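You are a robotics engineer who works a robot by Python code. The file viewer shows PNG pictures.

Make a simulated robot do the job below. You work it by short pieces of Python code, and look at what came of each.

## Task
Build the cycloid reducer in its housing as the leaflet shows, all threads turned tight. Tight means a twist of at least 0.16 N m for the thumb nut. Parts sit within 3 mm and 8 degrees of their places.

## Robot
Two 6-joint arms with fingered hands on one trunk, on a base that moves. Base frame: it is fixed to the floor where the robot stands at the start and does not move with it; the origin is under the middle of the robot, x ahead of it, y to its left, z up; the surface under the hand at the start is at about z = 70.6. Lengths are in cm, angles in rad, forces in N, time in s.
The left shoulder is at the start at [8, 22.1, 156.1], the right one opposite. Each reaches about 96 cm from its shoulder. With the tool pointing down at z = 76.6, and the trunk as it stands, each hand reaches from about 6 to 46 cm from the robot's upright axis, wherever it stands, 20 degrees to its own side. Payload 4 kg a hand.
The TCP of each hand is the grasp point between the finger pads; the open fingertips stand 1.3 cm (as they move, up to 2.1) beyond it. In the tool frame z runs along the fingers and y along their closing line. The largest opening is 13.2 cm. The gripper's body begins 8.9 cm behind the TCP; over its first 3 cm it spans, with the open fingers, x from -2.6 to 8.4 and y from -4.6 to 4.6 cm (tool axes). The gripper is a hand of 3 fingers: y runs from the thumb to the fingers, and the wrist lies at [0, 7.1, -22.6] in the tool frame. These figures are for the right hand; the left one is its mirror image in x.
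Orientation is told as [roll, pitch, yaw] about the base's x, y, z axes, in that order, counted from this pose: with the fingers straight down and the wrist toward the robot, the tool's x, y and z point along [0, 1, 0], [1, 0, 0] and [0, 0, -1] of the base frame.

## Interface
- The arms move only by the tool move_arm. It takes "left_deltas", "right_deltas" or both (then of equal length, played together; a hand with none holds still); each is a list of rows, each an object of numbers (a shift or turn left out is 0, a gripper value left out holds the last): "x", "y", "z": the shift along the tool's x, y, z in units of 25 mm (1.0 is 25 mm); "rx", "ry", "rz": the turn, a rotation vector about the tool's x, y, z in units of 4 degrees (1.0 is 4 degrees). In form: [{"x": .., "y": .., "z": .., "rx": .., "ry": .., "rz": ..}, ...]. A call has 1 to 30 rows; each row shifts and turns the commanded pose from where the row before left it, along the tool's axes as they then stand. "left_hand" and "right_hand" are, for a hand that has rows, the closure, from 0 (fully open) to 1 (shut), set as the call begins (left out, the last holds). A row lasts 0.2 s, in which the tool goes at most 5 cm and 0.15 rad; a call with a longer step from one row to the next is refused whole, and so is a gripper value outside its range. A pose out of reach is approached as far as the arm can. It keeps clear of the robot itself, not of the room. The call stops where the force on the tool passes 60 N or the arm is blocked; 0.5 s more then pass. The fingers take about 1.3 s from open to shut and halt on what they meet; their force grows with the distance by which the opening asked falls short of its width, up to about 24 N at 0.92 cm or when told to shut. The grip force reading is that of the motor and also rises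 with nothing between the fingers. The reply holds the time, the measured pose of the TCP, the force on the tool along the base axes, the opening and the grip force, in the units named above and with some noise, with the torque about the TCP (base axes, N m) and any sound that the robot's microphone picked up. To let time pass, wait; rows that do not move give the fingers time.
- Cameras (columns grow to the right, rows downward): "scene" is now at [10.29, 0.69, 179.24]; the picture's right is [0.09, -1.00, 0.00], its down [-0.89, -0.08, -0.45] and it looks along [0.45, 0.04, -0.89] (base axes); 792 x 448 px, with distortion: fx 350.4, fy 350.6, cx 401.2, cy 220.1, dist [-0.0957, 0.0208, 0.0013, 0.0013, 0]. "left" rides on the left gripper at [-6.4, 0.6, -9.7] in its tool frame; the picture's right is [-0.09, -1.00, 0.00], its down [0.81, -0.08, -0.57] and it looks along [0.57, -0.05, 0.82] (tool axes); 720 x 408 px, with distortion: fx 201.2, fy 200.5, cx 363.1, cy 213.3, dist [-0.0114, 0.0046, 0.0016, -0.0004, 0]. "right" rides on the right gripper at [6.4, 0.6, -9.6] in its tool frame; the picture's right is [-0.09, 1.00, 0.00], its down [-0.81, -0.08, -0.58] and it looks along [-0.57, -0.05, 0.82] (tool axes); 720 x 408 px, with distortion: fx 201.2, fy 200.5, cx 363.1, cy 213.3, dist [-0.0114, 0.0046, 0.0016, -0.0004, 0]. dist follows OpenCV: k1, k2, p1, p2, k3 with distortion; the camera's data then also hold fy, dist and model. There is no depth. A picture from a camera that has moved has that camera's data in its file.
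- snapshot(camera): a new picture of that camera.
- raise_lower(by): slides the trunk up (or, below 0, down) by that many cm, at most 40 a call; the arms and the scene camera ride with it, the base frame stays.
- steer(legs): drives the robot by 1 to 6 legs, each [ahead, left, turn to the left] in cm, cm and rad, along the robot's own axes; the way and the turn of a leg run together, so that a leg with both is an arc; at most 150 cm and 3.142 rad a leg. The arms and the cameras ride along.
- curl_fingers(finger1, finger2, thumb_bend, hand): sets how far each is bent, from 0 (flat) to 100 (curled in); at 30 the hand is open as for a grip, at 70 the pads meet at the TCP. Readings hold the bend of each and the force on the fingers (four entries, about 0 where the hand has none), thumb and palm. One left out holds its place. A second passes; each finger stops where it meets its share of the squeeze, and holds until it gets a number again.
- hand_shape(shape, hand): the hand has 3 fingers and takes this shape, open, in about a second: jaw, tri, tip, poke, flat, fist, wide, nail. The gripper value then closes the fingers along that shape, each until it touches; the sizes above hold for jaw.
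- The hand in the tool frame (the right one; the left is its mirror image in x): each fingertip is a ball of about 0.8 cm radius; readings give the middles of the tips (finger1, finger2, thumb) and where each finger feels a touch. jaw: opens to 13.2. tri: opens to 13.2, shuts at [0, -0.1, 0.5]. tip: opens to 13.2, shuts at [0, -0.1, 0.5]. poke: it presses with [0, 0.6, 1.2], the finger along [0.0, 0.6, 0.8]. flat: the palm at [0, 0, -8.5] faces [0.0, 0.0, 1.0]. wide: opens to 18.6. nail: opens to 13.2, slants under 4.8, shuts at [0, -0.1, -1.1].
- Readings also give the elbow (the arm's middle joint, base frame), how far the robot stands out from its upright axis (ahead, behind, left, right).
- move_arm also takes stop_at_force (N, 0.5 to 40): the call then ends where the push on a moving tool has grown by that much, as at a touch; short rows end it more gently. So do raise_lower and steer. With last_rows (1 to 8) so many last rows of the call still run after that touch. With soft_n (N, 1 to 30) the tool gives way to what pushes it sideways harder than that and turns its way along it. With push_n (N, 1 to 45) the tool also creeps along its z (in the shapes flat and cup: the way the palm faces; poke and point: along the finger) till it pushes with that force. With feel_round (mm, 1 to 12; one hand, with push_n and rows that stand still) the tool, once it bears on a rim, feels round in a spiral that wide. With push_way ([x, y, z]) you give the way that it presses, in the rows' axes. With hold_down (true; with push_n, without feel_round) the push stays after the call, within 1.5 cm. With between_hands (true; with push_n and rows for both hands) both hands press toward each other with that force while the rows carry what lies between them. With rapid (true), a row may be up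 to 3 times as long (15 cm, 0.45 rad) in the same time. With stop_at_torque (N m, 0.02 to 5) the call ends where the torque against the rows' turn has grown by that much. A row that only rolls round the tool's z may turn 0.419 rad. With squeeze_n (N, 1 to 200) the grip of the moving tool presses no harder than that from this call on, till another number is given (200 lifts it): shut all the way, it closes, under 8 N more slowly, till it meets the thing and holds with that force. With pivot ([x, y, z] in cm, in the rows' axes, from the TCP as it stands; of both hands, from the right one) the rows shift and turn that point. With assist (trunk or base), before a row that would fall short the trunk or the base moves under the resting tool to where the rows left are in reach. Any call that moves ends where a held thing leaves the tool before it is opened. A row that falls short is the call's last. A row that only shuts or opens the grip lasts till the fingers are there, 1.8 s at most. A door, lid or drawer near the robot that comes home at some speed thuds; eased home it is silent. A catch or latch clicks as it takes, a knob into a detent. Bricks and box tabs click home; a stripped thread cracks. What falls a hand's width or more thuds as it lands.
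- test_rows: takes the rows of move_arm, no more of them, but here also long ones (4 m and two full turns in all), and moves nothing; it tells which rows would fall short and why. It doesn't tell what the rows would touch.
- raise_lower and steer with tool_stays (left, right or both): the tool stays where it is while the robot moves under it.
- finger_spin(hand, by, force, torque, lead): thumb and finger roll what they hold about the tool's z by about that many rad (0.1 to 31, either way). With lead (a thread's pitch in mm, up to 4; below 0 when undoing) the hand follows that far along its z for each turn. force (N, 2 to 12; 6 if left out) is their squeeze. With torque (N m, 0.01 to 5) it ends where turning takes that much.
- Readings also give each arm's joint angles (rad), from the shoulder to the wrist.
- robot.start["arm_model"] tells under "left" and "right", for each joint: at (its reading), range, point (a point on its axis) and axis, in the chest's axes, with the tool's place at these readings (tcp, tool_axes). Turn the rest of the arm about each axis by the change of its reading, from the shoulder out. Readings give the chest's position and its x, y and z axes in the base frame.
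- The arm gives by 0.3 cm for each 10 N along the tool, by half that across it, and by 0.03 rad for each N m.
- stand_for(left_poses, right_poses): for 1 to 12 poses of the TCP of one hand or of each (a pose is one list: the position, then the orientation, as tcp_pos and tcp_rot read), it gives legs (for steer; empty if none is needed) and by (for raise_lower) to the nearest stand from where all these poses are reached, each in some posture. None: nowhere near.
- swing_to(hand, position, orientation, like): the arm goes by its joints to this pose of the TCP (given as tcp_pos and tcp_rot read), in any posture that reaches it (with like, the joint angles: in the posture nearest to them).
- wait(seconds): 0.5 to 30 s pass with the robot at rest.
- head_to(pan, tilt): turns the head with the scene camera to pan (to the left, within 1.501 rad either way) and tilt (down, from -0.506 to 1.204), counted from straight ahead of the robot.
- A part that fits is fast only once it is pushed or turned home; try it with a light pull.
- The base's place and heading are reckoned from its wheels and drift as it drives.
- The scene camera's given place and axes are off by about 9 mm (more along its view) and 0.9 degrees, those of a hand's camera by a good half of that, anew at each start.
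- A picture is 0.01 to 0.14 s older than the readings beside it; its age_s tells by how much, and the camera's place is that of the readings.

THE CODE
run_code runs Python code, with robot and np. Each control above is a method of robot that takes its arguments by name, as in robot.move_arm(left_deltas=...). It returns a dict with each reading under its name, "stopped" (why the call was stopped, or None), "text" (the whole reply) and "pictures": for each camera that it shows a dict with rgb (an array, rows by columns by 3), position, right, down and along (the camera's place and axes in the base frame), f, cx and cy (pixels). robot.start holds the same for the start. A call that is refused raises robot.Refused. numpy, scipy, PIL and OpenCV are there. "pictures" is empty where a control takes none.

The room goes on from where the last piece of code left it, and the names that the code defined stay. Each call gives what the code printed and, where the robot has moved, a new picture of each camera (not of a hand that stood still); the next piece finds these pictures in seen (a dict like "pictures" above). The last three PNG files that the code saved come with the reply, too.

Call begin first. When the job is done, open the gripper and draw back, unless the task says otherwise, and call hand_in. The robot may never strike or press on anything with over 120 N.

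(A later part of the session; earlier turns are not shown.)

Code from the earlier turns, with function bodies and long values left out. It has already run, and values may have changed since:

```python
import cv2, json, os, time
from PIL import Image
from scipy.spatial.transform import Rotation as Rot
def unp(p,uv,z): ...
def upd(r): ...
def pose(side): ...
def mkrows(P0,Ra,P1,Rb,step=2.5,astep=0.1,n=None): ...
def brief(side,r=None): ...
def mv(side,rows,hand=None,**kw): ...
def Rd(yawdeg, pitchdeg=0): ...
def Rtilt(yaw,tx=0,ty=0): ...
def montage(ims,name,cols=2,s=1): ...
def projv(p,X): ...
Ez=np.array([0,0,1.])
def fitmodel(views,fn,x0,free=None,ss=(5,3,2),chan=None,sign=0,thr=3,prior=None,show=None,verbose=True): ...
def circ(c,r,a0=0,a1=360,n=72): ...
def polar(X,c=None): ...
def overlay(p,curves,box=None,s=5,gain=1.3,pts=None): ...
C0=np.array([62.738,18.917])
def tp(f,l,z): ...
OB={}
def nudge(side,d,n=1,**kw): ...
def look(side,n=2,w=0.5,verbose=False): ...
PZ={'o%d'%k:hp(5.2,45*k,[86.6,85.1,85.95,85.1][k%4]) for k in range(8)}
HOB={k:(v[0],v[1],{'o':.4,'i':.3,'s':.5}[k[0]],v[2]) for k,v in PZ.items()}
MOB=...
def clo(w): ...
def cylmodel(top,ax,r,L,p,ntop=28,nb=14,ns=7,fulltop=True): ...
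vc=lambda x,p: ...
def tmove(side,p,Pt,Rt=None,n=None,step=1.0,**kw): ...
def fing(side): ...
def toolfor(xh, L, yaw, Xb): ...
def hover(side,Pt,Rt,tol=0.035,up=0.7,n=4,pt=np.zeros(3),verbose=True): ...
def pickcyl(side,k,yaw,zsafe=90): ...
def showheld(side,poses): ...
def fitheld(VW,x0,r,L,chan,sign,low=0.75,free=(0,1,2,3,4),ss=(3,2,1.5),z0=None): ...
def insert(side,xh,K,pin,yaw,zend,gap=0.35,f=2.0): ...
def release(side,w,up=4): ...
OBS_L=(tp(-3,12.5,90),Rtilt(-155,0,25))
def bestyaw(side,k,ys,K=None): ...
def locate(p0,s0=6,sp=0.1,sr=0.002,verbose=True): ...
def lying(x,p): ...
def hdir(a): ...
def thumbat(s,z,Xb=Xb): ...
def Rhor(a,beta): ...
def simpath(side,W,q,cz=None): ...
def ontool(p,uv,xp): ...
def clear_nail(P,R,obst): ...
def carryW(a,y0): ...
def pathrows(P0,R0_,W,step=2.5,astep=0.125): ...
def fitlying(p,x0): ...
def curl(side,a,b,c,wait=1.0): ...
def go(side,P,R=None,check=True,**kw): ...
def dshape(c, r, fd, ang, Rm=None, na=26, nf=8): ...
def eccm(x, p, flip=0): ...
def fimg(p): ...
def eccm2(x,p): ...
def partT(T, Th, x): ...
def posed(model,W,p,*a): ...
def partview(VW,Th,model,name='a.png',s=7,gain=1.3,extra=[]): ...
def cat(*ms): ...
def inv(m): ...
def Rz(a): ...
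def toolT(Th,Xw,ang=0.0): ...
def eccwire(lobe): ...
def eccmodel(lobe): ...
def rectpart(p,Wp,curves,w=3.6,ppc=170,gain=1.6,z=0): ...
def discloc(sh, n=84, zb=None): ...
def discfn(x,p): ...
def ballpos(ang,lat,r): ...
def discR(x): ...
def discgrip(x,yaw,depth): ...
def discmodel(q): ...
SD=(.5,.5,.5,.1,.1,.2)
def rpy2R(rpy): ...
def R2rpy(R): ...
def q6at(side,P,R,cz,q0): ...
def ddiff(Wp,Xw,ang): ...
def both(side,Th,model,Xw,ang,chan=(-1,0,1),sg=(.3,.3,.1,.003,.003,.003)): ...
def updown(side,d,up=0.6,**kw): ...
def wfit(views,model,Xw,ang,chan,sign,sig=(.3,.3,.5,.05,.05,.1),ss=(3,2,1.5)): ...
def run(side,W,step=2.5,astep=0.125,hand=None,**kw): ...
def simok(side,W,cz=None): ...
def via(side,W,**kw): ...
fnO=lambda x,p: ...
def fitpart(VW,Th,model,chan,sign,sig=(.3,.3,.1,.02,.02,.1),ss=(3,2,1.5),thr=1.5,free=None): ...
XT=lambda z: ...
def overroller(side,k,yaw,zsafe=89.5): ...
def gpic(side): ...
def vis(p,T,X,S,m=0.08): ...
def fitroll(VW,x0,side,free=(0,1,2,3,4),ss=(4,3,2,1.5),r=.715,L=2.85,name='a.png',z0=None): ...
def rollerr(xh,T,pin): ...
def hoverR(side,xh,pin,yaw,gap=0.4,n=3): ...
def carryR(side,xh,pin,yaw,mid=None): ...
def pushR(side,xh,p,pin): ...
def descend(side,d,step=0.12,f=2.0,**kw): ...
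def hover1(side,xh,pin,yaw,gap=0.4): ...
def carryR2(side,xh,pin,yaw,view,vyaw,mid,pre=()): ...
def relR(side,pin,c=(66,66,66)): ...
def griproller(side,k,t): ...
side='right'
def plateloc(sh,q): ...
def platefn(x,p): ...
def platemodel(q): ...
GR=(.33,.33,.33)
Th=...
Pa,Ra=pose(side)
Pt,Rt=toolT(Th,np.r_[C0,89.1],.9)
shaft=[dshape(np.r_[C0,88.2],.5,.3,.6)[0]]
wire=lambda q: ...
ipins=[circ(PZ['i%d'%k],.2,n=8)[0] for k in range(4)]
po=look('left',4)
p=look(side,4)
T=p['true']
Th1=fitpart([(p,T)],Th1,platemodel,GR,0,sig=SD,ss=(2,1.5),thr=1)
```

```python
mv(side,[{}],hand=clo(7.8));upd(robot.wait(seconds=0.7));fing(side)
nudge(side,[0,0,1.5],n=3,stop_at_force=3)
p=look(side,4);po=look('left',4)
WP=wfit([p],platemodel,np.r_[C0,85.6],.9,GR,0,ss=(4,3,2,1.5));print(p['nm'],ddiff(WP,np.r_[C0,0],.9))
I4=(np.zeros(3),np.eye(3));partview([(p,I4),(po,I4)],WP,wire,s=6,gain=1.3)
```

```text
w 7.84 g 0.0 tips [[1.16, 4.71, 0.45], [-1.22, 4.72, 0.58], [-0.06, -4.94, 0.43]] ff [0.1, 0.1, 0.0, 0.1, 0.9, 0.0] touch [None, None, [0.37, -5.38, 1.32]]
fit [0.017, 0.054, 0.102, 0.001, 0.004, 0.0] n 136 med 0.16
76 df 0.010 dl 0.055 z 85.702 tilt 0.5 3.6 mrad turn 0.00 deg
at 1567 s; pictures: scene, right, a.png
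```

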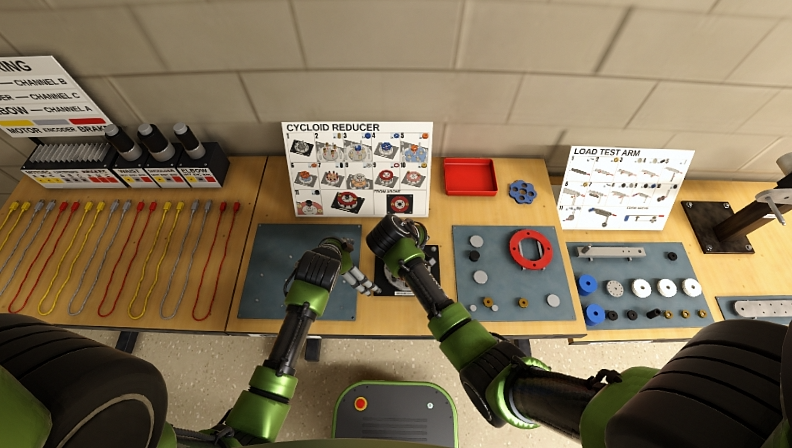

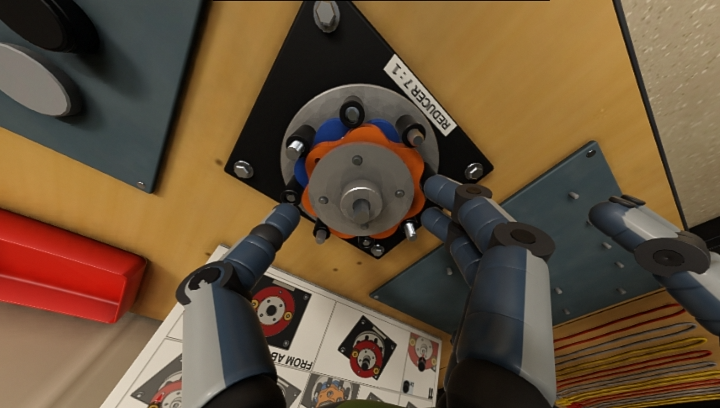

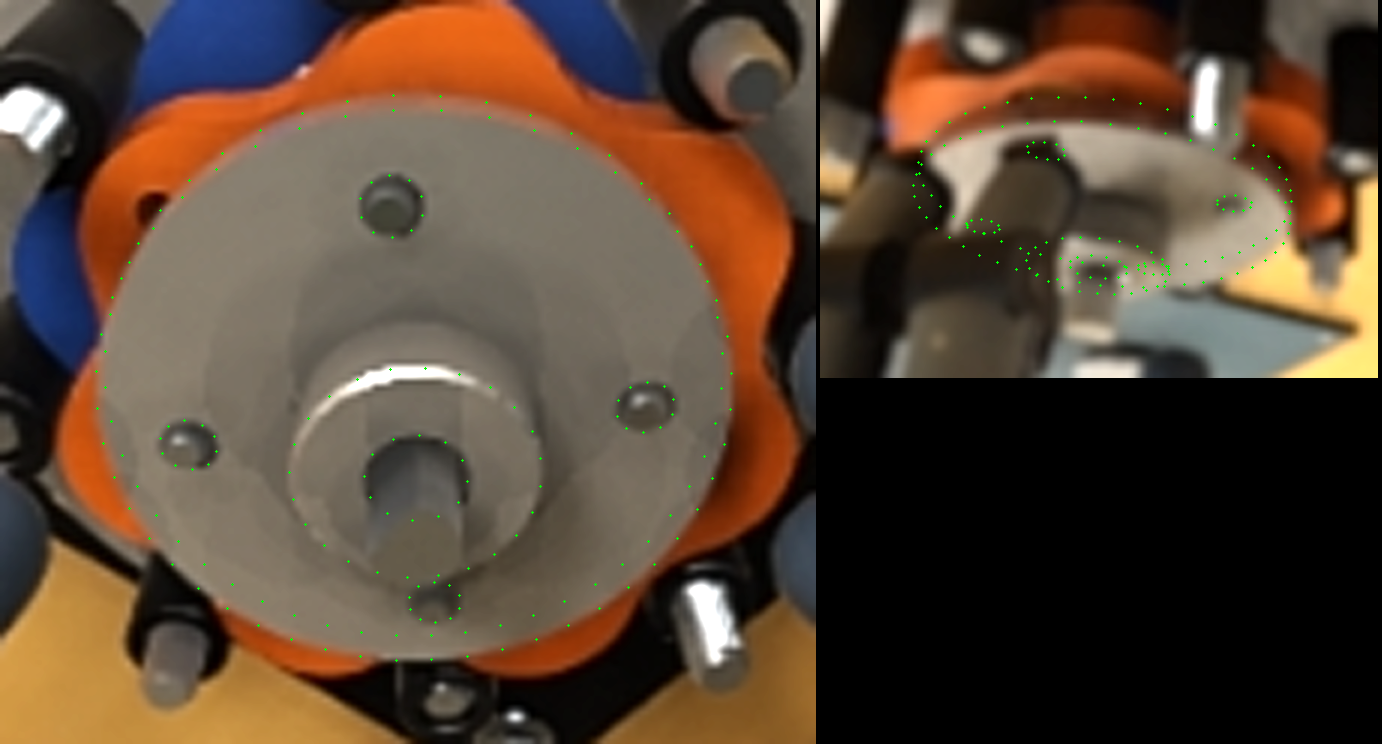

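```python
R=Rtilt(172,-1.5,0)
via(side,[(np.r_[C0,89.3],Rd(140)),(np.r_[C0,89.3],R)],hand=clo(4.2),squeeze_n=200)
p=look(side);tmove(side,p,np.r_[C0,87.7],R,step=.5,stop_at_force=3)
r=descend(side,0.8,step=.08,f=2.5);fing(side)
r=mv(side,[{}]*5,push_n=8);brief(side);fing(side)
nudge(side,[0,0,1.5],n=3)
p=look(side,4)
WP2=wfit([p],platemodel,WP[0],.9,GR,0,ss=(3,2,1.5));print(p['nm'],ddiff(WP2,np.r_[C0,0],.9))
HOB['plate']=(*C0,3.72,85.72);HOB['hubp']=(*C0,1.4,86.85)
XR=OB['ring']
via(side,[(np.r_[C0,92],Rd(160)),(tp(2,-25,92),Rd(135))],hand=0)
VR=[]
for yw,z in ((135,90),(100,88),(70,88),(150,87)):
    P=np.r_[XR[:2],z]
    if not simok(side,[(P,Rd(yw))]): continue
    via(side,[(P,Rd(yw))]);VR.append(look(side,4,verbose=True))
ims=[]
for q in VR:
    u=projv(q,np.r_[XR[:2],82.5][None])[0].astype(int);ims.append(cv2.resize(np.asarray(q['rgb'])[u[1]-110:u[1]+80,u[0]-120:u[0]+120],None,fx=3,fy=3,interpolation=cv2.INTER_CUBIC))
montage(ims,'a.png',2,1)
```

```text
right t 1573.2 pos [62.78, 18.85, 87.12] rot [0.004, -0.029, 2.902] F [0.1, 0.4, 0.1] T [0.0, 0.01, -0.02] w 4.17 g 0.1 stop stopped in row 10 (right hand): the force on the tool changed by as much as was asked; the commanded pose now lies on the row's line, as far along as the tool got
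  w 4.17 g 0.1 tips [[1.18, 2.89, 0.56], [-1.15, 2.9, 0.5], [0.0, -2.99, 0.44]] ff [0.1, 0.0, 0.0, 0.0, 0.4, 0.0] touch [None, None, [-0.17, -3.24, 1.49]]
right t 1574.5 pos [62.95, 18.96, 87.05] rot [-0.003, -0.017, 2.903] F [-0.7, -0.4, 8.9] T [-0.04, -0.19, 0.01] w 4.08 g 0.0 stop None
  w 4.08 g 0.0 tips [[1.18, 2.89, 0.56], [-1.15, 2.9, 0.5], [0.01, -2.9, 0.42]] ff [0.2, 0.6, 0.1, 0.0, 8.0, 0.0] touch [None, [-1.02, 2.85, 1.47], [0.07, -3.13, 1.45]]
fit [-0.011, 0.009, 0.015, -0.005, -0.0, -0.001] n 123 med 0.18
64 df -0.002 dl 0.063 z 85.716 tilt -4.8 -0.2 mrad turn -0.03 deg
loc n 9 table 8 med 0.65 dpos [0.013 0.169 0.017] drot [ 1.1 -0.1 -0.1] sd 0.080
loc n 25 table 1 med 0.19 dpos [0.052 0.132 0.011] drot [-1.1 -1.8 -0.4] sd 0.064
loc FAILED
loc n 20 table 7 med 0.30 dpos [0.075 0.194 0.03 ] drot [ 0.6  1.3 -1.5] sd 0.066
at 1591 s; pictures: scene, right, a.png
```

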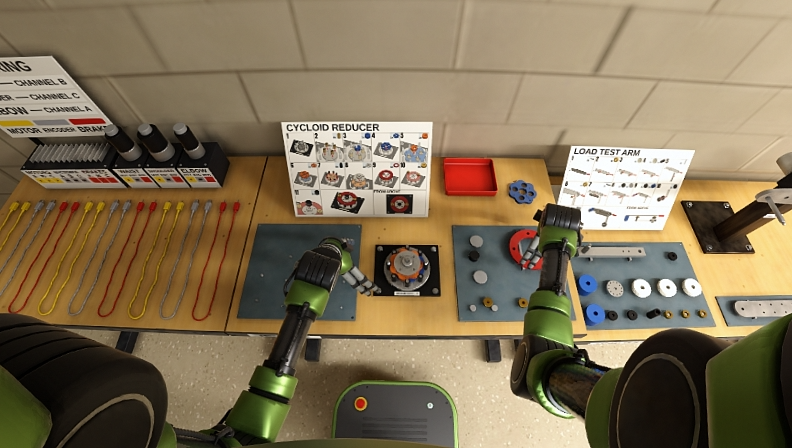

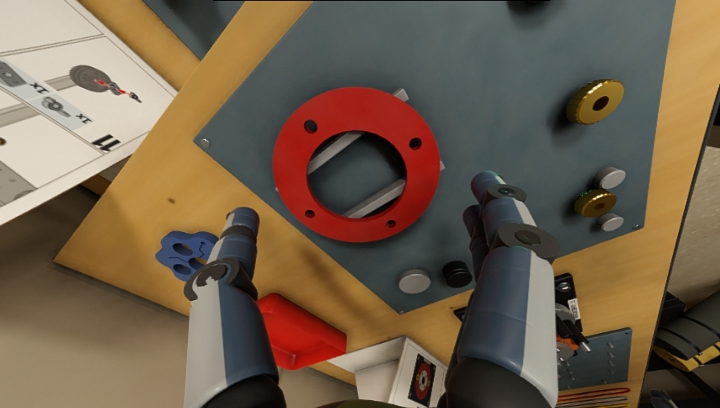

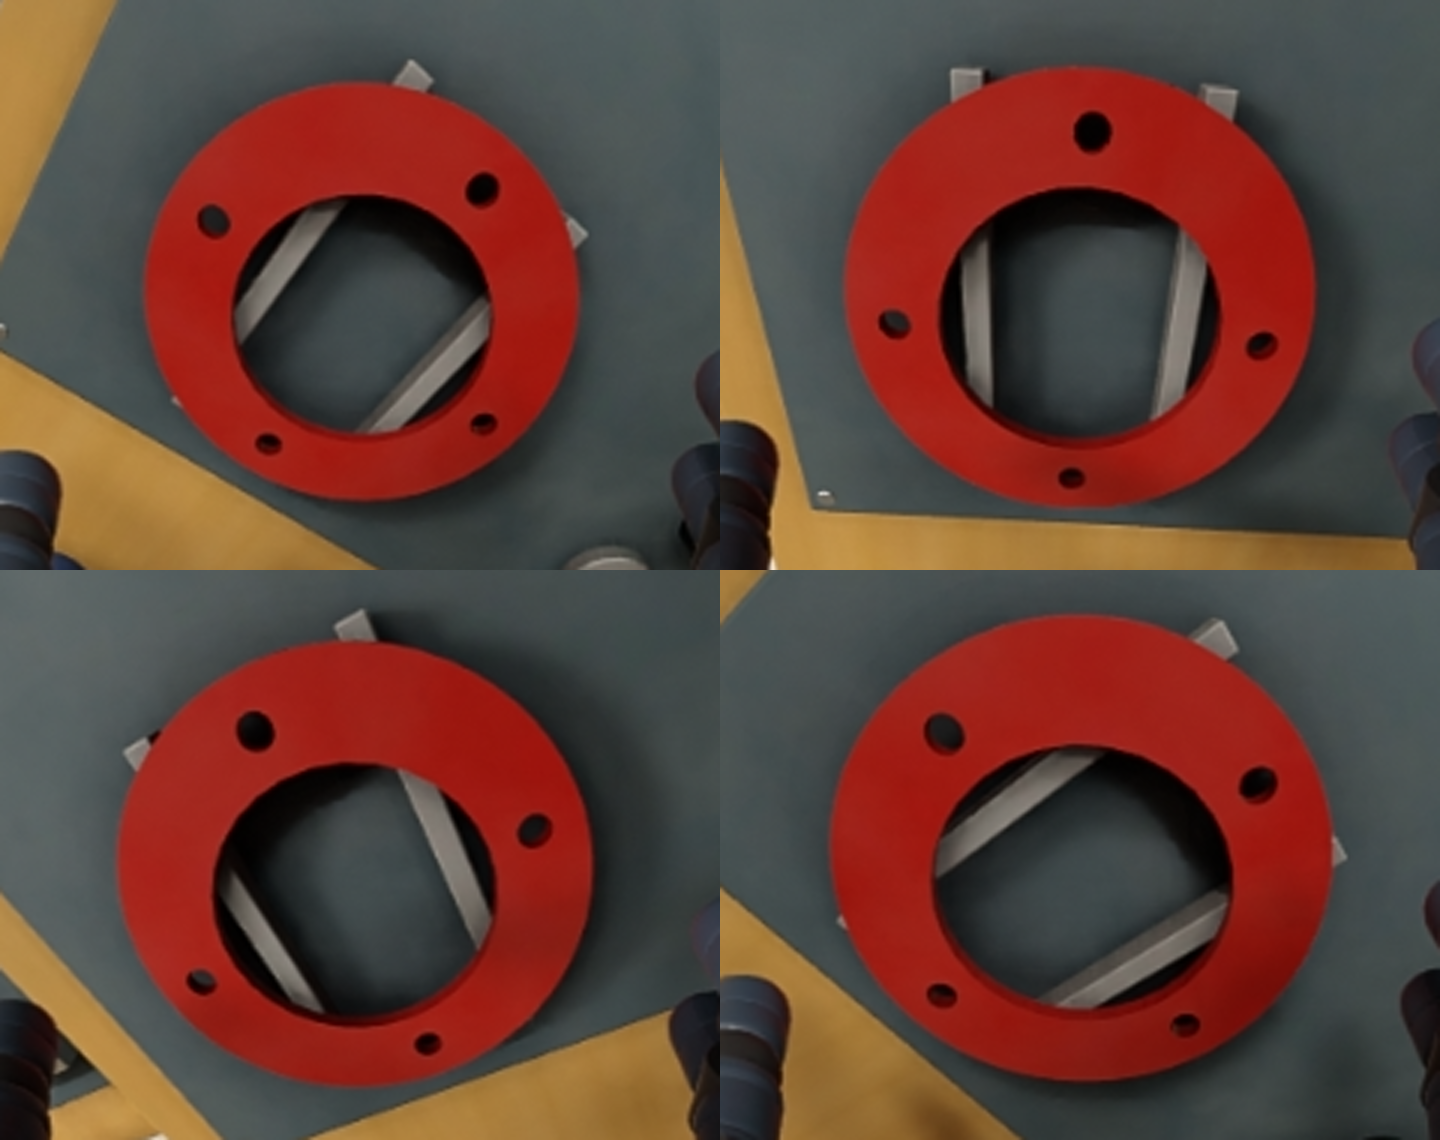

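```python
def ringloc(sh,q):
    Ro,Ri,rh,Rh_=sh[:4]
    rim=tuple(v[:64] for v in cylmodel(np.zeros(3),Ez,Ro,.5,q,ntop=64,fulltop=False))
    return [rim,inv(circ([0,0,0],Ri,n=40))]+[inv(circ(hdir(90*k)*Rh_,rh,n=16)) for k in range(4)]
def ringfn(x,p):
    R=Rot.from_rotvec([x[3],x[4],0]).as_matrix()@Rz(x[5]);return posed(lambda q:cat(*ringloc(x[6:],q)),(x[:3],R),p)
q=VR[1];u0=projv(q,np.r_[XR[:2],82.5][None])[0].astype(int)
X_=unp(q,(u0[0]-120+(1092-720)/3-.33,u0[1]-110+132/3-.33),82.5);print(polar(X_,XR))
xr=np.r_[XR[:2],82.5,0,0,(polar(X_,XR)[1]+45)%90-45,6.4,3.85,.45,5.2]
RD=(1,-.5,-.5)
xr=fitmodel(VR,ringfn,xr,free=[0,1,2,5,6,7],ss=(5,3),chan=RD,sign=-1,thr=1)
xr=fitmodel(VR,ringfn,xr,ss=(3,2,1.5),chan=RD,sign=-1,thr=1)
ims=[]
for q in VR:
    x_=fitmodel([q],ringfn,xr,free=[0,1,2,3,4,5,6,7,8],ss=(2,1.5),chan=RD,sign=-1,thr=1)
    u=projv(q,xr[None,:3])[0].astype(int);ims.append(overlay(q,[ringfn(x_,q)[0]],box=(u[0]-100,u[1]-100,u[0]+100,u[1]+70),s=3,gain=1.3))
montage(ims,'a.png',2,1)
```

```text
(5.177, -88.04)
fit [65.677, -18.403, 82.731, 0.0, 0.0, 0.955, 6.428, 3.955, 0.45, 5.2] n 668 med 0.35
fit [65.66, -18.398, 82.782, -0.005, 0.002, 0.948, 6.412, 3.947, 0.455, 5.143] n 641 med 0.26
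fit [65.668, -18.398, 82.825, -0.004, -0.001, 0.919, 6.408, 3.945, 0.456, 5.143] n 167 med 0.07
fit [65.666, -18.394, 82.757, -0.003, -0.0, 0.973, 6.414, 3.949, 0.456, 5.143] n 168 med 0.06
fit [65.768, -18.537, 82.768, -0.003, 0.002, 0.833, 6.415, 3.949, 0.458, 5.143] n 168 med 0.06
fit [65.618, -18.413, 82.748, -0.002, 0.003, 0.94, 6.411, 3.95, 0.456, 5.143] n 168 med 0.08
at 1591 s; pictures: a.png
```

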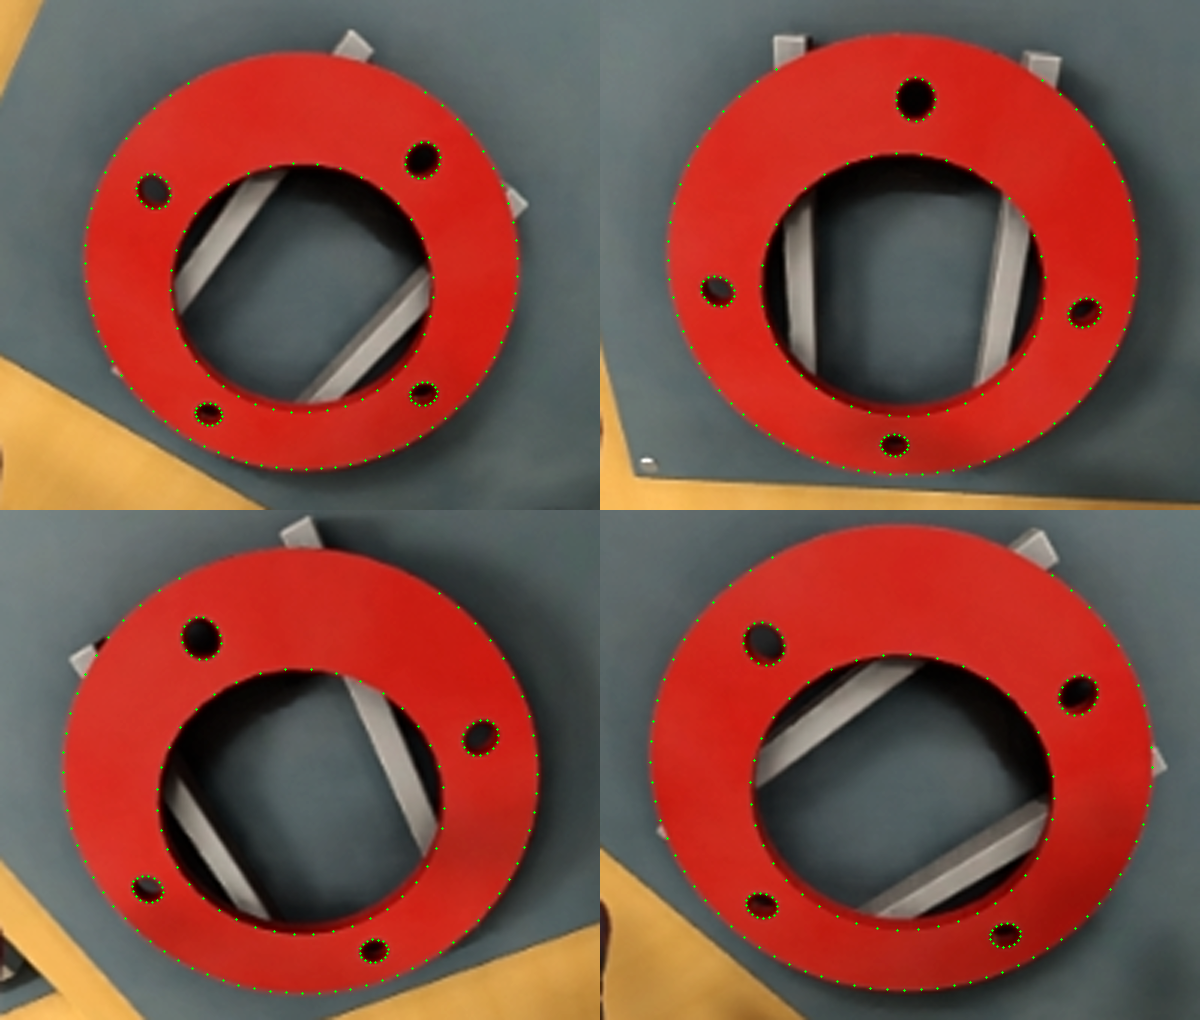

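```python
SRG=np.array([6.485,3.992,.46,5.2]);xr=np.r_[xr[:2],82.6,0,0,xr[5],SRG]
for q in VR:
    x_=fitmodel([q],ringfn,xr,free=[0,1,2,5],ss=(3,2,1.5),chan=RD,sign=-1,thr=1,verbose=False)
    v=x_[:2]-np.array(q['position'])[:2];a=np.degrees(np.arctan2(v[1],v[0]))
    y=fitmodel([q],lambda y,p:inv(circ([x_[0],x_[1],x_[2]-y[0]],SRG[1],a-25,a+25,n=16)),[.5],ss=(1.5,1),chan=RD,sign=-1,thr=.3,verbose=False);print(x_[:3],y)
def ringmodel(q): return cat(*ringloc(SRG,q))
R=Rtilt(105,-0.5,0);Pg=xr[:3]-R@np.array([0,.05,.22])
via(side,[(Pg+[0,0,2.2],R)],hand=0,squeeze_n=9)
curl(side,27,27,27)
p=look(side,4)
x_=fitmodel([p],ringfn,xr,free=[0,1,2,5],ss=(3,2,1.5),chan=RD,sign=-1,thr=1);T=p['true'];print(T[1].T@(x_[:3]-T[0]))
```

```text
[ 65.742 -18.357  82.62 ] [0.584]
[ 65.747 -18.404  82.585] [0.547]
[ 65.831 -18.586  82.601] [0.545]
[ 65.673 -18.355  82.581] [0.593]
[28.0, 27.0, 22.0]  w 14.04 g 0.0 tips [[1.18, 7.64, 0.39], [-1.29, 7.72, 0.43], [0.02, -7.9, 0.19]] ff [0.0, 0.0, 0.0, 0.1, 0.0, 0.0] touch None
fit [65.776, -18.392, 82.583, 0.0, 0.0, 1.005, 6.485, 3.992, 0.46, 5.2] n 168 med 0.07
[-0.093  0.013  2.53 ]
at 1595 s; pictures: scene, right
```

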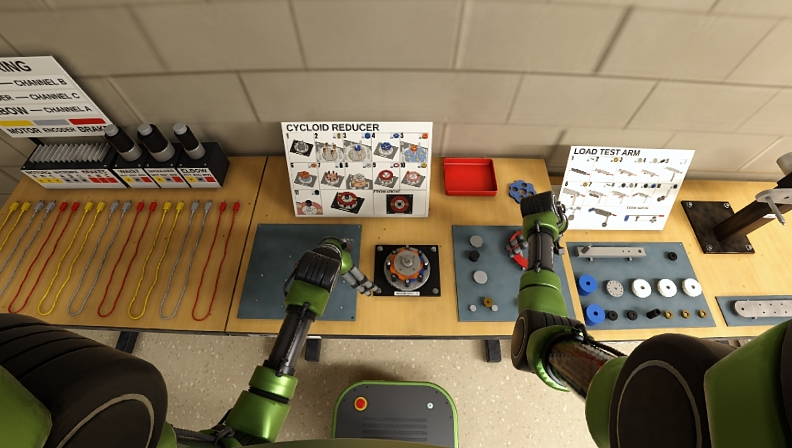

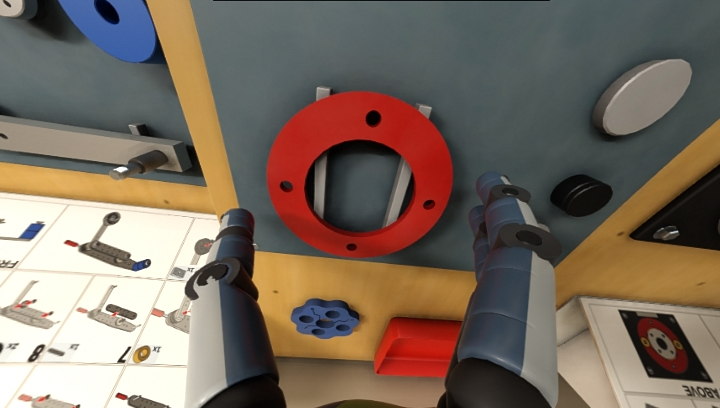

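```python
for i in range(3):
    Pg=x_[:3]-R@np.array([0,.0,.17])
    if i==0: mv(side,mkrows(*T,Pg+[0,0,1.4],R,n=3)+[{}]+mkrows(Pg+[0,0,1.4],R,Pg,R,n=7),stop_at_force=3);brief(side)
    else: updown(side,Pg-T[0],up=.4,stop_at_force=3)
    p=look(side,4)
    x_=fitmodel([p],ringfn,x_,free=[0,1,2,5],ss=(3,2,1.5),chan=RD,sign=-1,thr=1,verbose=False)
    T=p['true'];t=T[1].T@(x_[:3]-T[0]);print('in tool',t,'ang',x_[5],p['nm']);fing(side)
    if np.hypot(t[0],t[1])<0.15 and abs(t[2]-.17)<0.07: break
Image.fromarray(overlay(p,[ringfn(x_,p)[0]],box=(200,70,520,290),s=4,gain=1.3)).save('a.png')
```

```text
right t 1598.1 pos [65.78, -18.34, 82.62] rot [0.003, -0.013, 1.733] F [-0.6, 0.0, 1.0] T [-0.01, 0.0, 0.0] w 14.04 g 0.1 stop None
in tool [ 0.035 -0.047  0.103] ang 0.9674230437958943 13
  w 14.04 g 0.1 tips [[1.18, 7.64, 0.39], [-1.29, 7.72, 0.43], [0.02, -7.9, 0.19]] ff [0.0, 0.0, 0.0, 0.1, 0.0, 0.0] touch None
at 1599 s; pictures: scene, right, a.png
```

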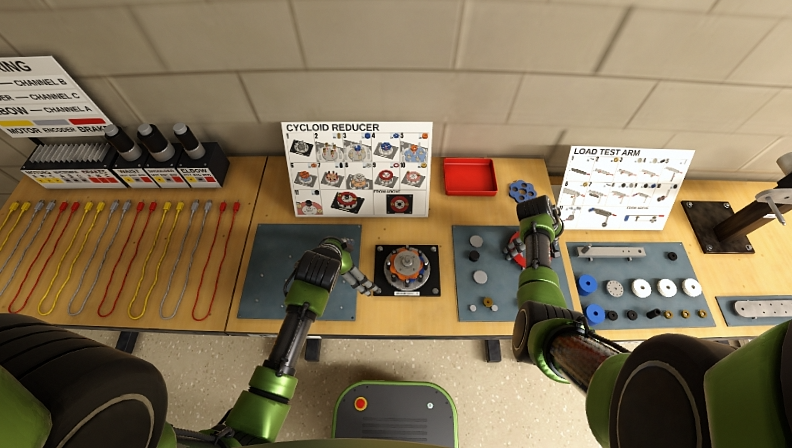

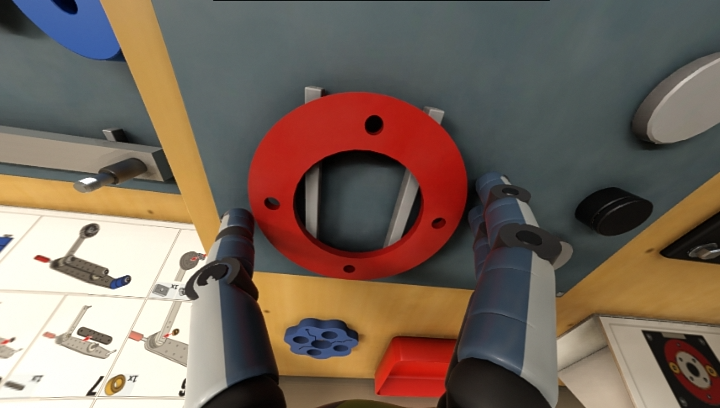

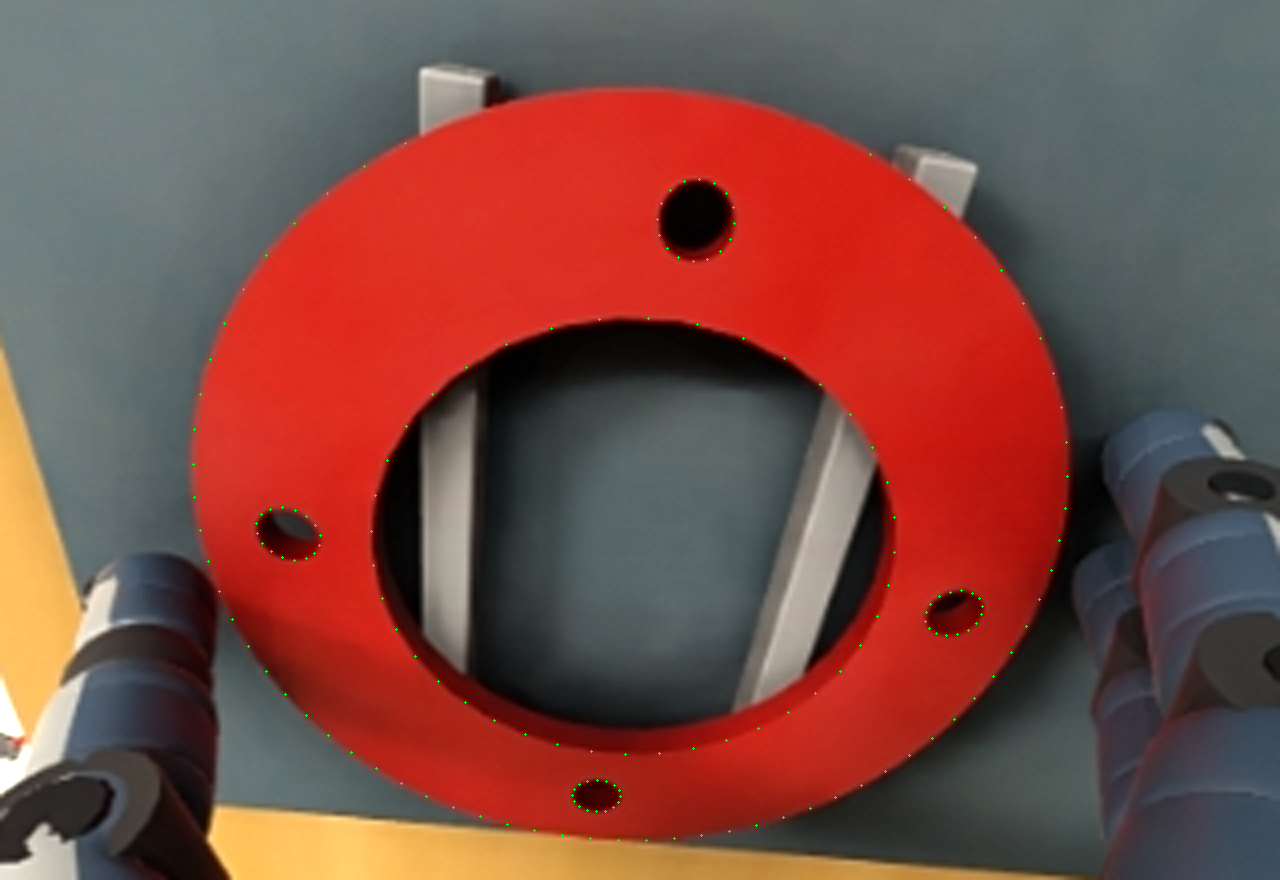

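```python
Th=(T[1].T@(x_[:3]-T[0]),T[1].T@Rz(x_[5]))
mv(side,[{}],hand=clo(11),squeeze_n=9);upd(robot.wait(seconds=1.0));brief(side);fing(side)
nudge(side,[0,0,0.6],n=3);brief(side);fing(side)
for i in range(2):
    p=look(side,4,w=0.5+4*i);fing(side)
    Th=fitpart([(p,p['true'])],Th,ringmodel,RD,-1,sig=SD,ss=(5,3,2,1.5),thr=1);print(Th[0],Th[1][:,2])
partview([(p,p['true'])],Th,ringmodel,s=4,gain=1.3)
```

```text
right t 1600.6 pos [65.86, -18.33, 82.67] rot [0.005, -0.008, 1.735] F [0.1, 0.4, 1.1] T [-0.05, -0.01, -0.01] w 12.87 g 9.1 stop None
  w 12.87 g 9.1 tips [[1.21, 7.05, 0.54], [-1.2, 7.02, 0.62], [0.01, -7.17, 0.57]] ff [3.2, 3.9, 0.0, 0.0, 7.1, 0.0] touch [[1.09, 6.34, 0.39], [-1.07, 6.39, 0.37], [-0.1, -6.35, 0.24]]
right t 1601.6 pos [65.69, -18.36, 83.2] rot [0.006, -0.011, 1.731] F [0.3, 0.0, -1.5] T [-0.01, -0.04, 0.0] w 12.89 g 9.5 stop None
  w 12.89 g 9.5 tips [[1.21, 7.05, 0.54], [-1.2, 7.02, 0.62], [0.01, -7.17, 0.57]] ff [3.4, 4.0, 0.0, 0.0, 7.0, 0.0] touch [[1.09, 6.47, 0.52], [-1.11, 6.47, 0.45], [-0.09, -6.42, 0.31]]
  w 12.89 g 8.9 tips [[1.21, 7.05, 0.54], [-1.2, 7.02, 0.62], [0.01, -7.17, 0.57]] ff [3.4, 3.9, 0.0, 0.0, 7.0, 0.0] touch [[1.13, 6.37, 0.5], [-1.15, 6.39, 0.41], [-0.09, -6.26, 0.31]]
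fit [-0.017, 0.179, -0.107, 0.005, -0.008, 0.003] n 168 med 0.08
[0.026 0.132 0.211] [ 0.014  0.007 -1.   ]
  w 12.9 g 9.4 tips [[1.21, 7.05, 0.54], [-1.2, 7.02, 0.62], [0.01, -7.17, 0.57]] ff [3.3, 4.3, 0.0, 0.1, 7.2, 0.0] touch [[1.09, 6.37, 0.47], [-1.06, 6.42, 0.55], [-0.15, -6.36, 0.33]]
fit [0.002, -0.012, -0.013, -0.003, 0.014, -0.0] n 169 med 0.08
[0.025 0.119 0.224] [ 0.     0.008 -1.   ]
at 1607 s; pictures: scene, right, a.png
```

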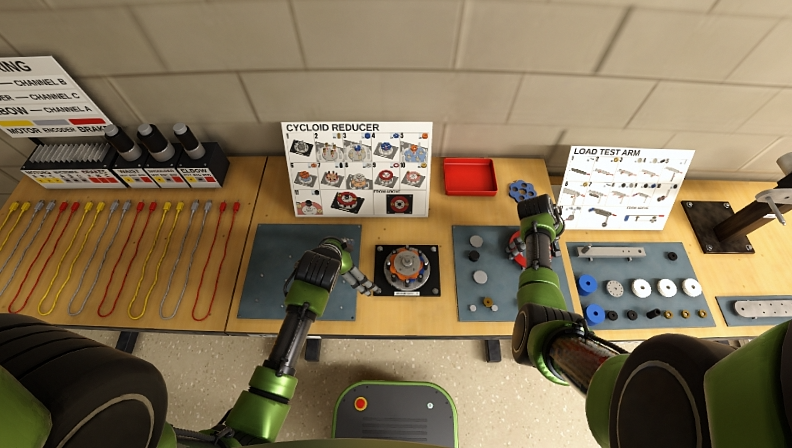

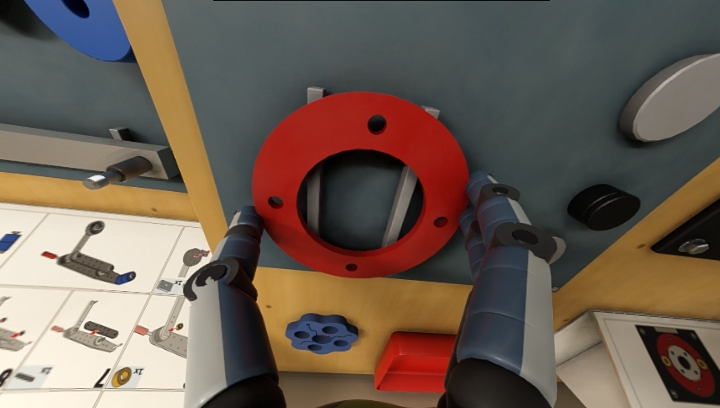

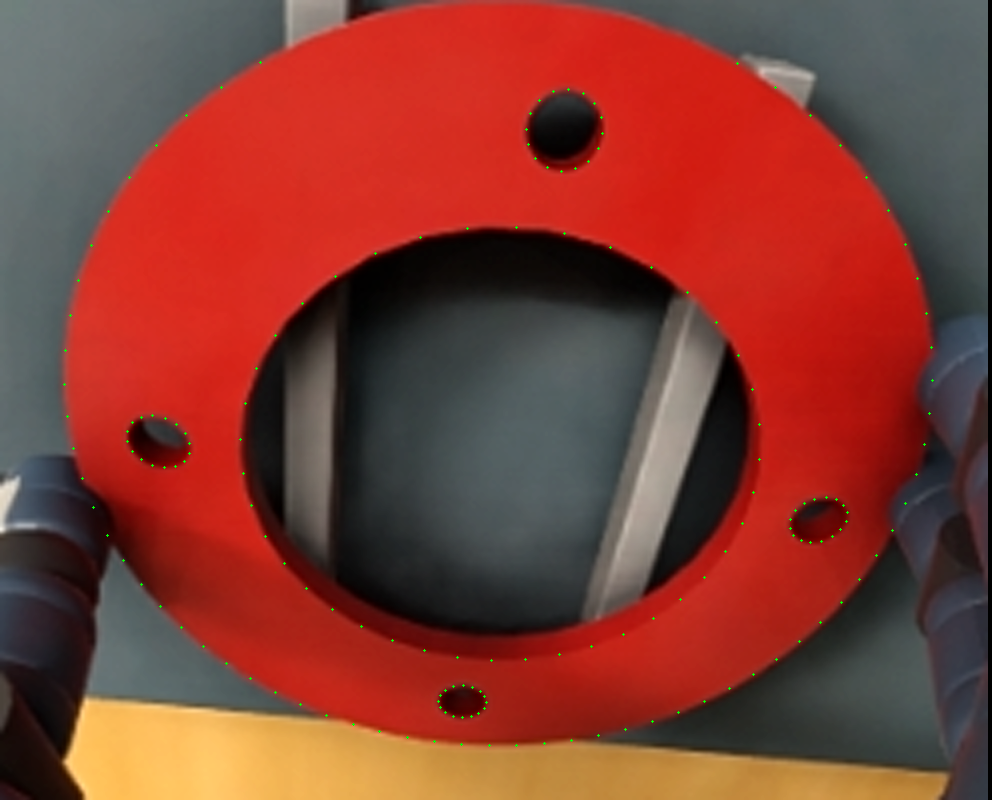

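```python
for i in range(3):
    p=look(side,3,w=4);fing(side)
    Th=fitpart([(p,p['true'])],Th,ringmodel,RD,-1,sig=SD,ss=(3,2,1.5),thr=1);print(Th[0],Th[1][:,2])
```

```text
w 12.9 g 9.0 tips [[1.21, 7.05, 0.54], [-1.2, 7.02, 0.62], [0.01, -7.17, 0.57]] ff [3.3, 4.3, 0.1, 0.0, 7.2, 0.1] touch [[1.18, 6.39, 0.44], [-1.05, 6.41, 0.5], [-0.09, -6.39, 0.3]]
fit [-0.0, 0.0, 0.0, -0.0, 0.0, -0.0] n 168 med 0.08
[0.025 0.119 0.224] [-0.     0.008 -1.   ]
  w 12.9 g 9.2 tips [[1.21, 7.05, 0.54], [-1.2, 7.02, 0.62], [0.01, -7.17, 0.57]] ff [3.3, 4.3, 0.0, 0.0, 7.2, 0.1] touch [[1.05, 6.43, 0.46], [-1.16, 6.35, 0.51], [-0.03, -6.36, 0.34]]
fit [0.001, -0.0, 0.001, 0.0, -0.0, 0.0] n 168 med 0.08
[0.025 0.119 0.224] [ 0.     0.008 -1.   ]
  w 12.9 g 8.9 tips [[1.21, 7.05, 0.54], [-1.2, 7.02, 0.62], [0.01, -7.17, 0.57]] ff [3.3, 4.2, 0.0, 0.0, 7.2, 0.1] touch [[1.09, 6.42, 0.49], [-1.07, 6.38, 0.51], [-0.13, -6.4, 0.28]]
fit [0.001, -0.0, -0.002, 0.0, 0.0, 0.0] n 170 med 0.08
[0.024 0.119 0.226] [ 0.     0.008 -1.   ]
at 1619 s; pictures: scene
```

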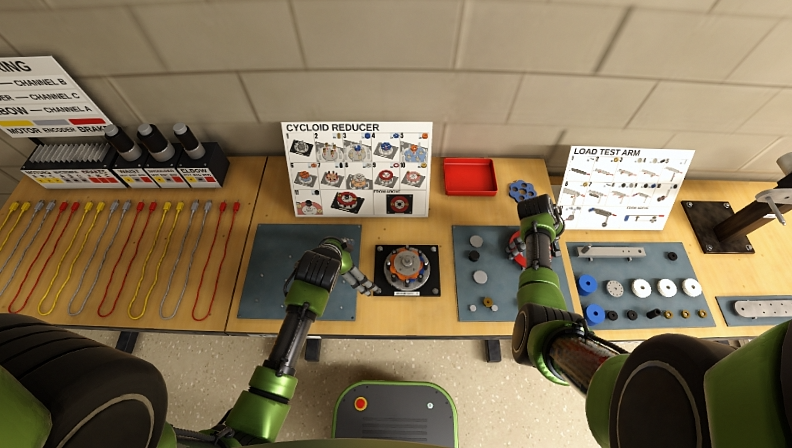

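```python
MOB.pop('ring')
go('left',OBS_L[0]+[0,3.5,0.5],OBS_L[1])
Pa,Ra=pose(side);Pt,Rt=toolT(Th,np.r_[C0,90.2],.85);print(Pt,R2rpy(Rt))
via(side,[(Pa+[0,0,3],Ra),(tp(2,-17,90.4),Rt),(Pt,Rt)],step=1.4,astep=.06);fing(side)
p=look(side,4,verbose=True)
Th=fitpart([(p,p['true'])],Th,ringmodel,RD,-1,sig=SD,ss=(3,2,1.5),thr=1);print(Th[0],Th[1][:,2])
Pt,Rt=toolT(Th,np.r_[C0,87.6],.85)
p=hover(side,Pt,Rt,tol=0.035,n=4)
po=look('left',4);T=p['true']
Th=fitpart([(p,T)],Th,ringmodel,RD,-1,sig=SD,ss=(2,1.5),thr=1);print(ddiff(partT(T,Th,np.zeros(6)),np.r_[C0,0],.85))
rwire=lambda q:cat(circ([0,0,0],6.485,n=64),circ([0,0,0],3.99,n=48),*[circ(hdir(90*k)*5.2,.46,n=12) for k in range(4)])
opins=[circ(PZ['o%d'%k],.27,n=8)[0] for k in (0,2,4,6)]
partview([(p,T)],Th,rwire,s=5,gain=1.3,extra=opins);partview([(po,T)],Th,rwire,s=6,gain=1.3,extra=opins,name='b.png')
```

```text
[62.781 18.802 90.425] [ 0.    -0.008  1.728]
  w 12.91 g 9.5 tips [[1.21, 7.05, 0.54], [-1.2, 7.02, 0.62], [0.01, -7.17, 0.57]] ff [3.1, 4.2, 0.1, 0.0, 6.8, 0.0] touch [[1.07, 6.48, 0.47], [-1.12, 6.39, 0.52], [-0.08, -6.45, 0.39]]
loc n 86 table 18 med 0.10 dpos [-0.001  0.043 -0.023] drot [ 0.2 -0.   1. ] sd 0.027
fit [0.026, -0.02, -0.009, 0.017, -0.011, 0.004] n 153 med 0.29
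[0.001 0.095 0.235] [ 0.013 -0.007 -1.   ]
 hover err [ 0.014 -0.099 -0.062] [ 2.8 -0.4  1.3] n 61
 hover err [ 0.024 -0.037 -0.015] [ 2.8 -0.2  1.5] n 60
 hover err [0.035 0.014 0.057] [-5.6 -0.3  1.4] n 59
 hover err [ 0.011  0.076 -0.023] [ 3.  -1.7  1.4] n 59
fit [0.001, 0.004, -0.028, -0.008, -0.009, -0.001] n 160 med 0.23
df -0.004 dl -0.074 z 87.595 tilt -10.9 -7.4 mrad turn -0.11 deg
at 1637 s; pictures: scene, right, left, a.png, b.png
```

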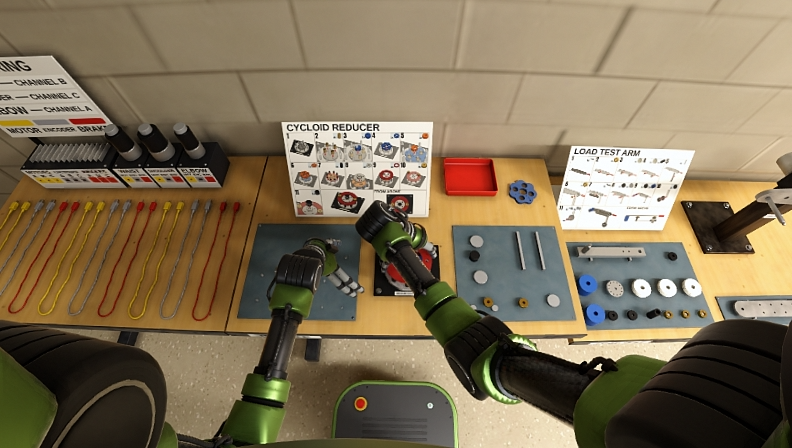

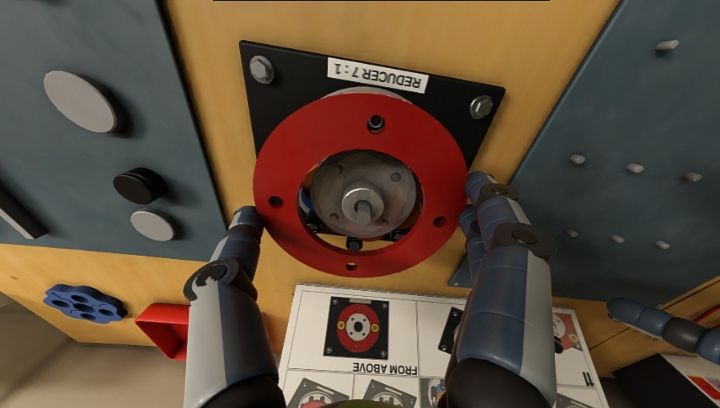

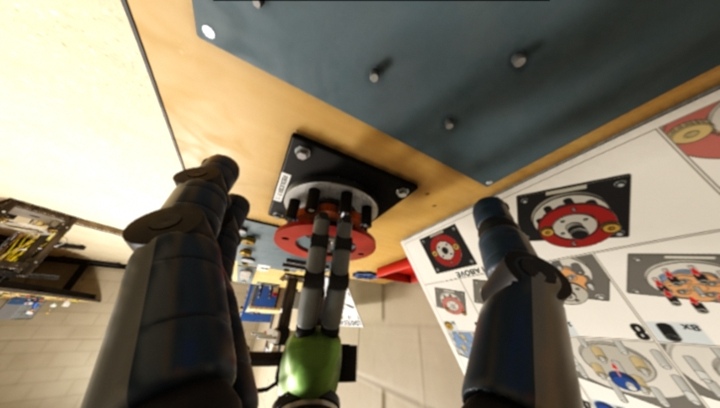

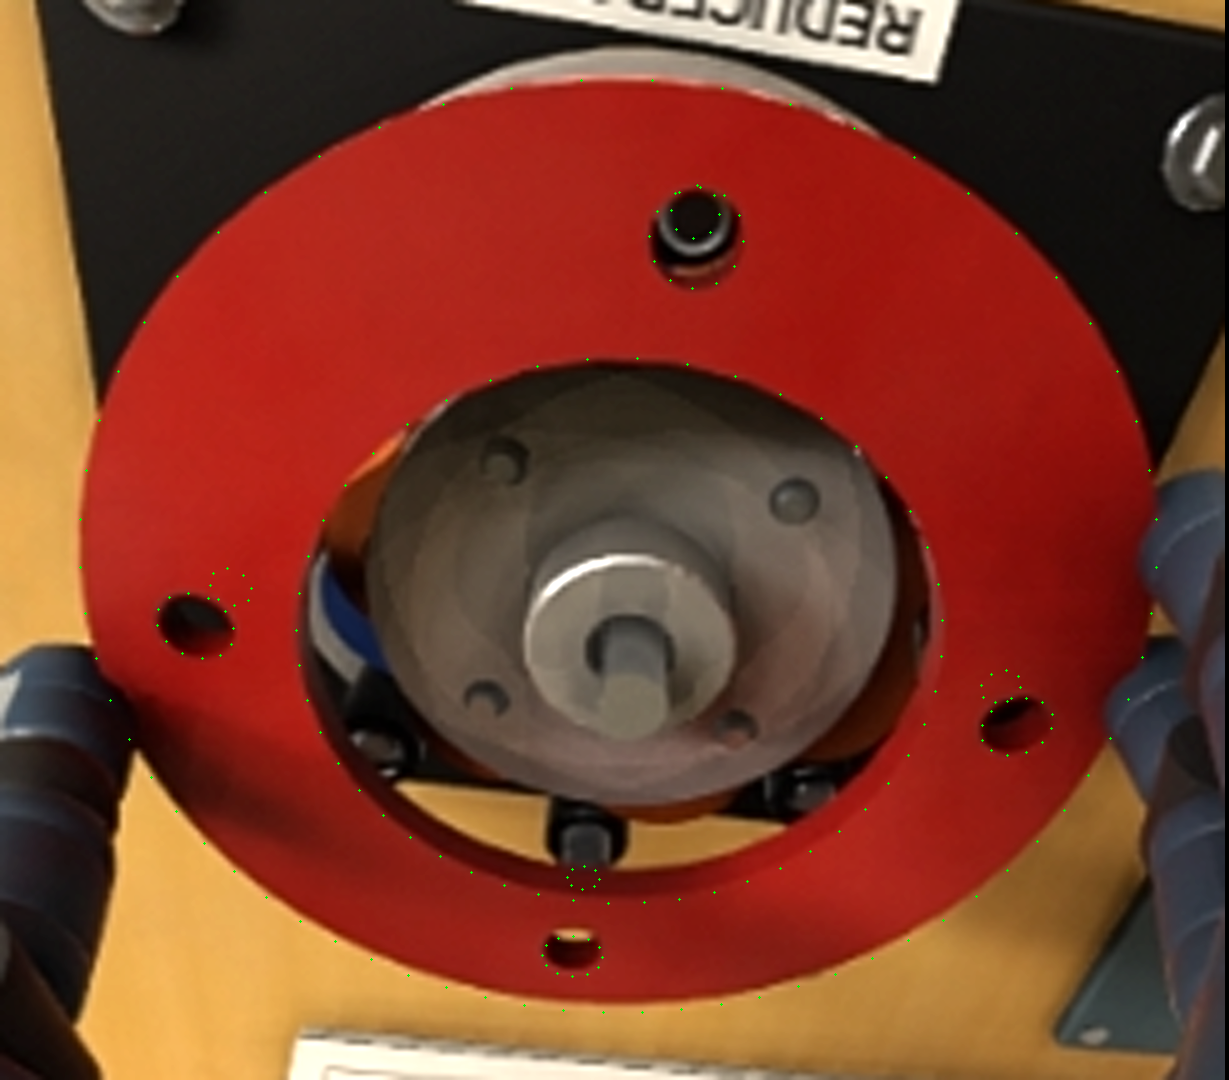

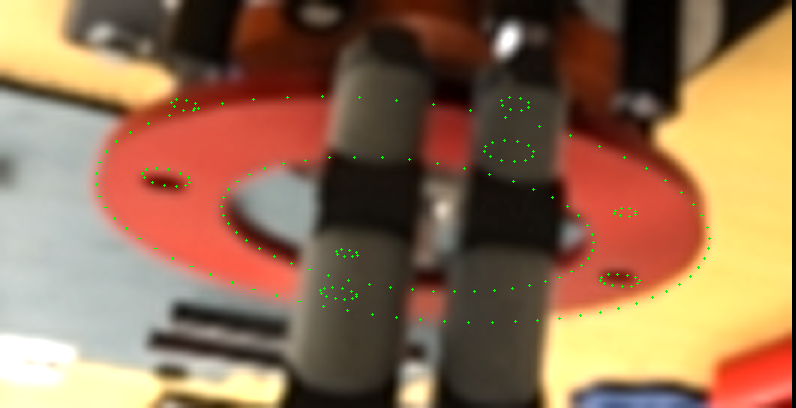

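```python
Th=fitpart([(p,T)],Th,ringmodel,None,0,sig=SD,ss=(3,2,1.5),thr=1);print(Th[0],Th[1][:,2])
Pt,Rt=toolT(Th,np.r_[C0,87.55],.85)
p=hover(side,Pt,Rt,tol=0.04,n=5)
po=look('left',4);T=p['true']
Th=fitpart([(p,T)],Th,ringmodel,None,0,sig=SD,ss=(2,1.5),thr=1);print(ddiff(partT(T,Th,np.zeros(6)),np.r_[C0,0],.85))
partview([(p,T)],Th,rwire,s=5,gain=1.3,extra=opins);partview([(po,T)],Th,rwire,s=6,gain=1.3,extra=opins,name='b.png')
```

```text
fit [0.001, -0.004, -0.028, -0.002, 0.018, -0.0] n 168 med 0.11
[-0.001  0.095  0.29 ] [ 0.003  0.001 -1.   ]
 hover err [-0.038 -0.069  0.065] [-3.3 -0.9 -6.4] n 63
 hover err [ 0.008  0.005 -0.056] [-2.2  6.7  2.2] n 67
fit [0.0, 0.0, -0.002, -0.0, 0.0, 0.0] n 168 med 0.10
df -0.005 dl -0.004 z 87.604 tilt 2.0 -6.4 mrad turn -0.11 deg
at 1641 s; pictures: scene, a.png, b.png
```

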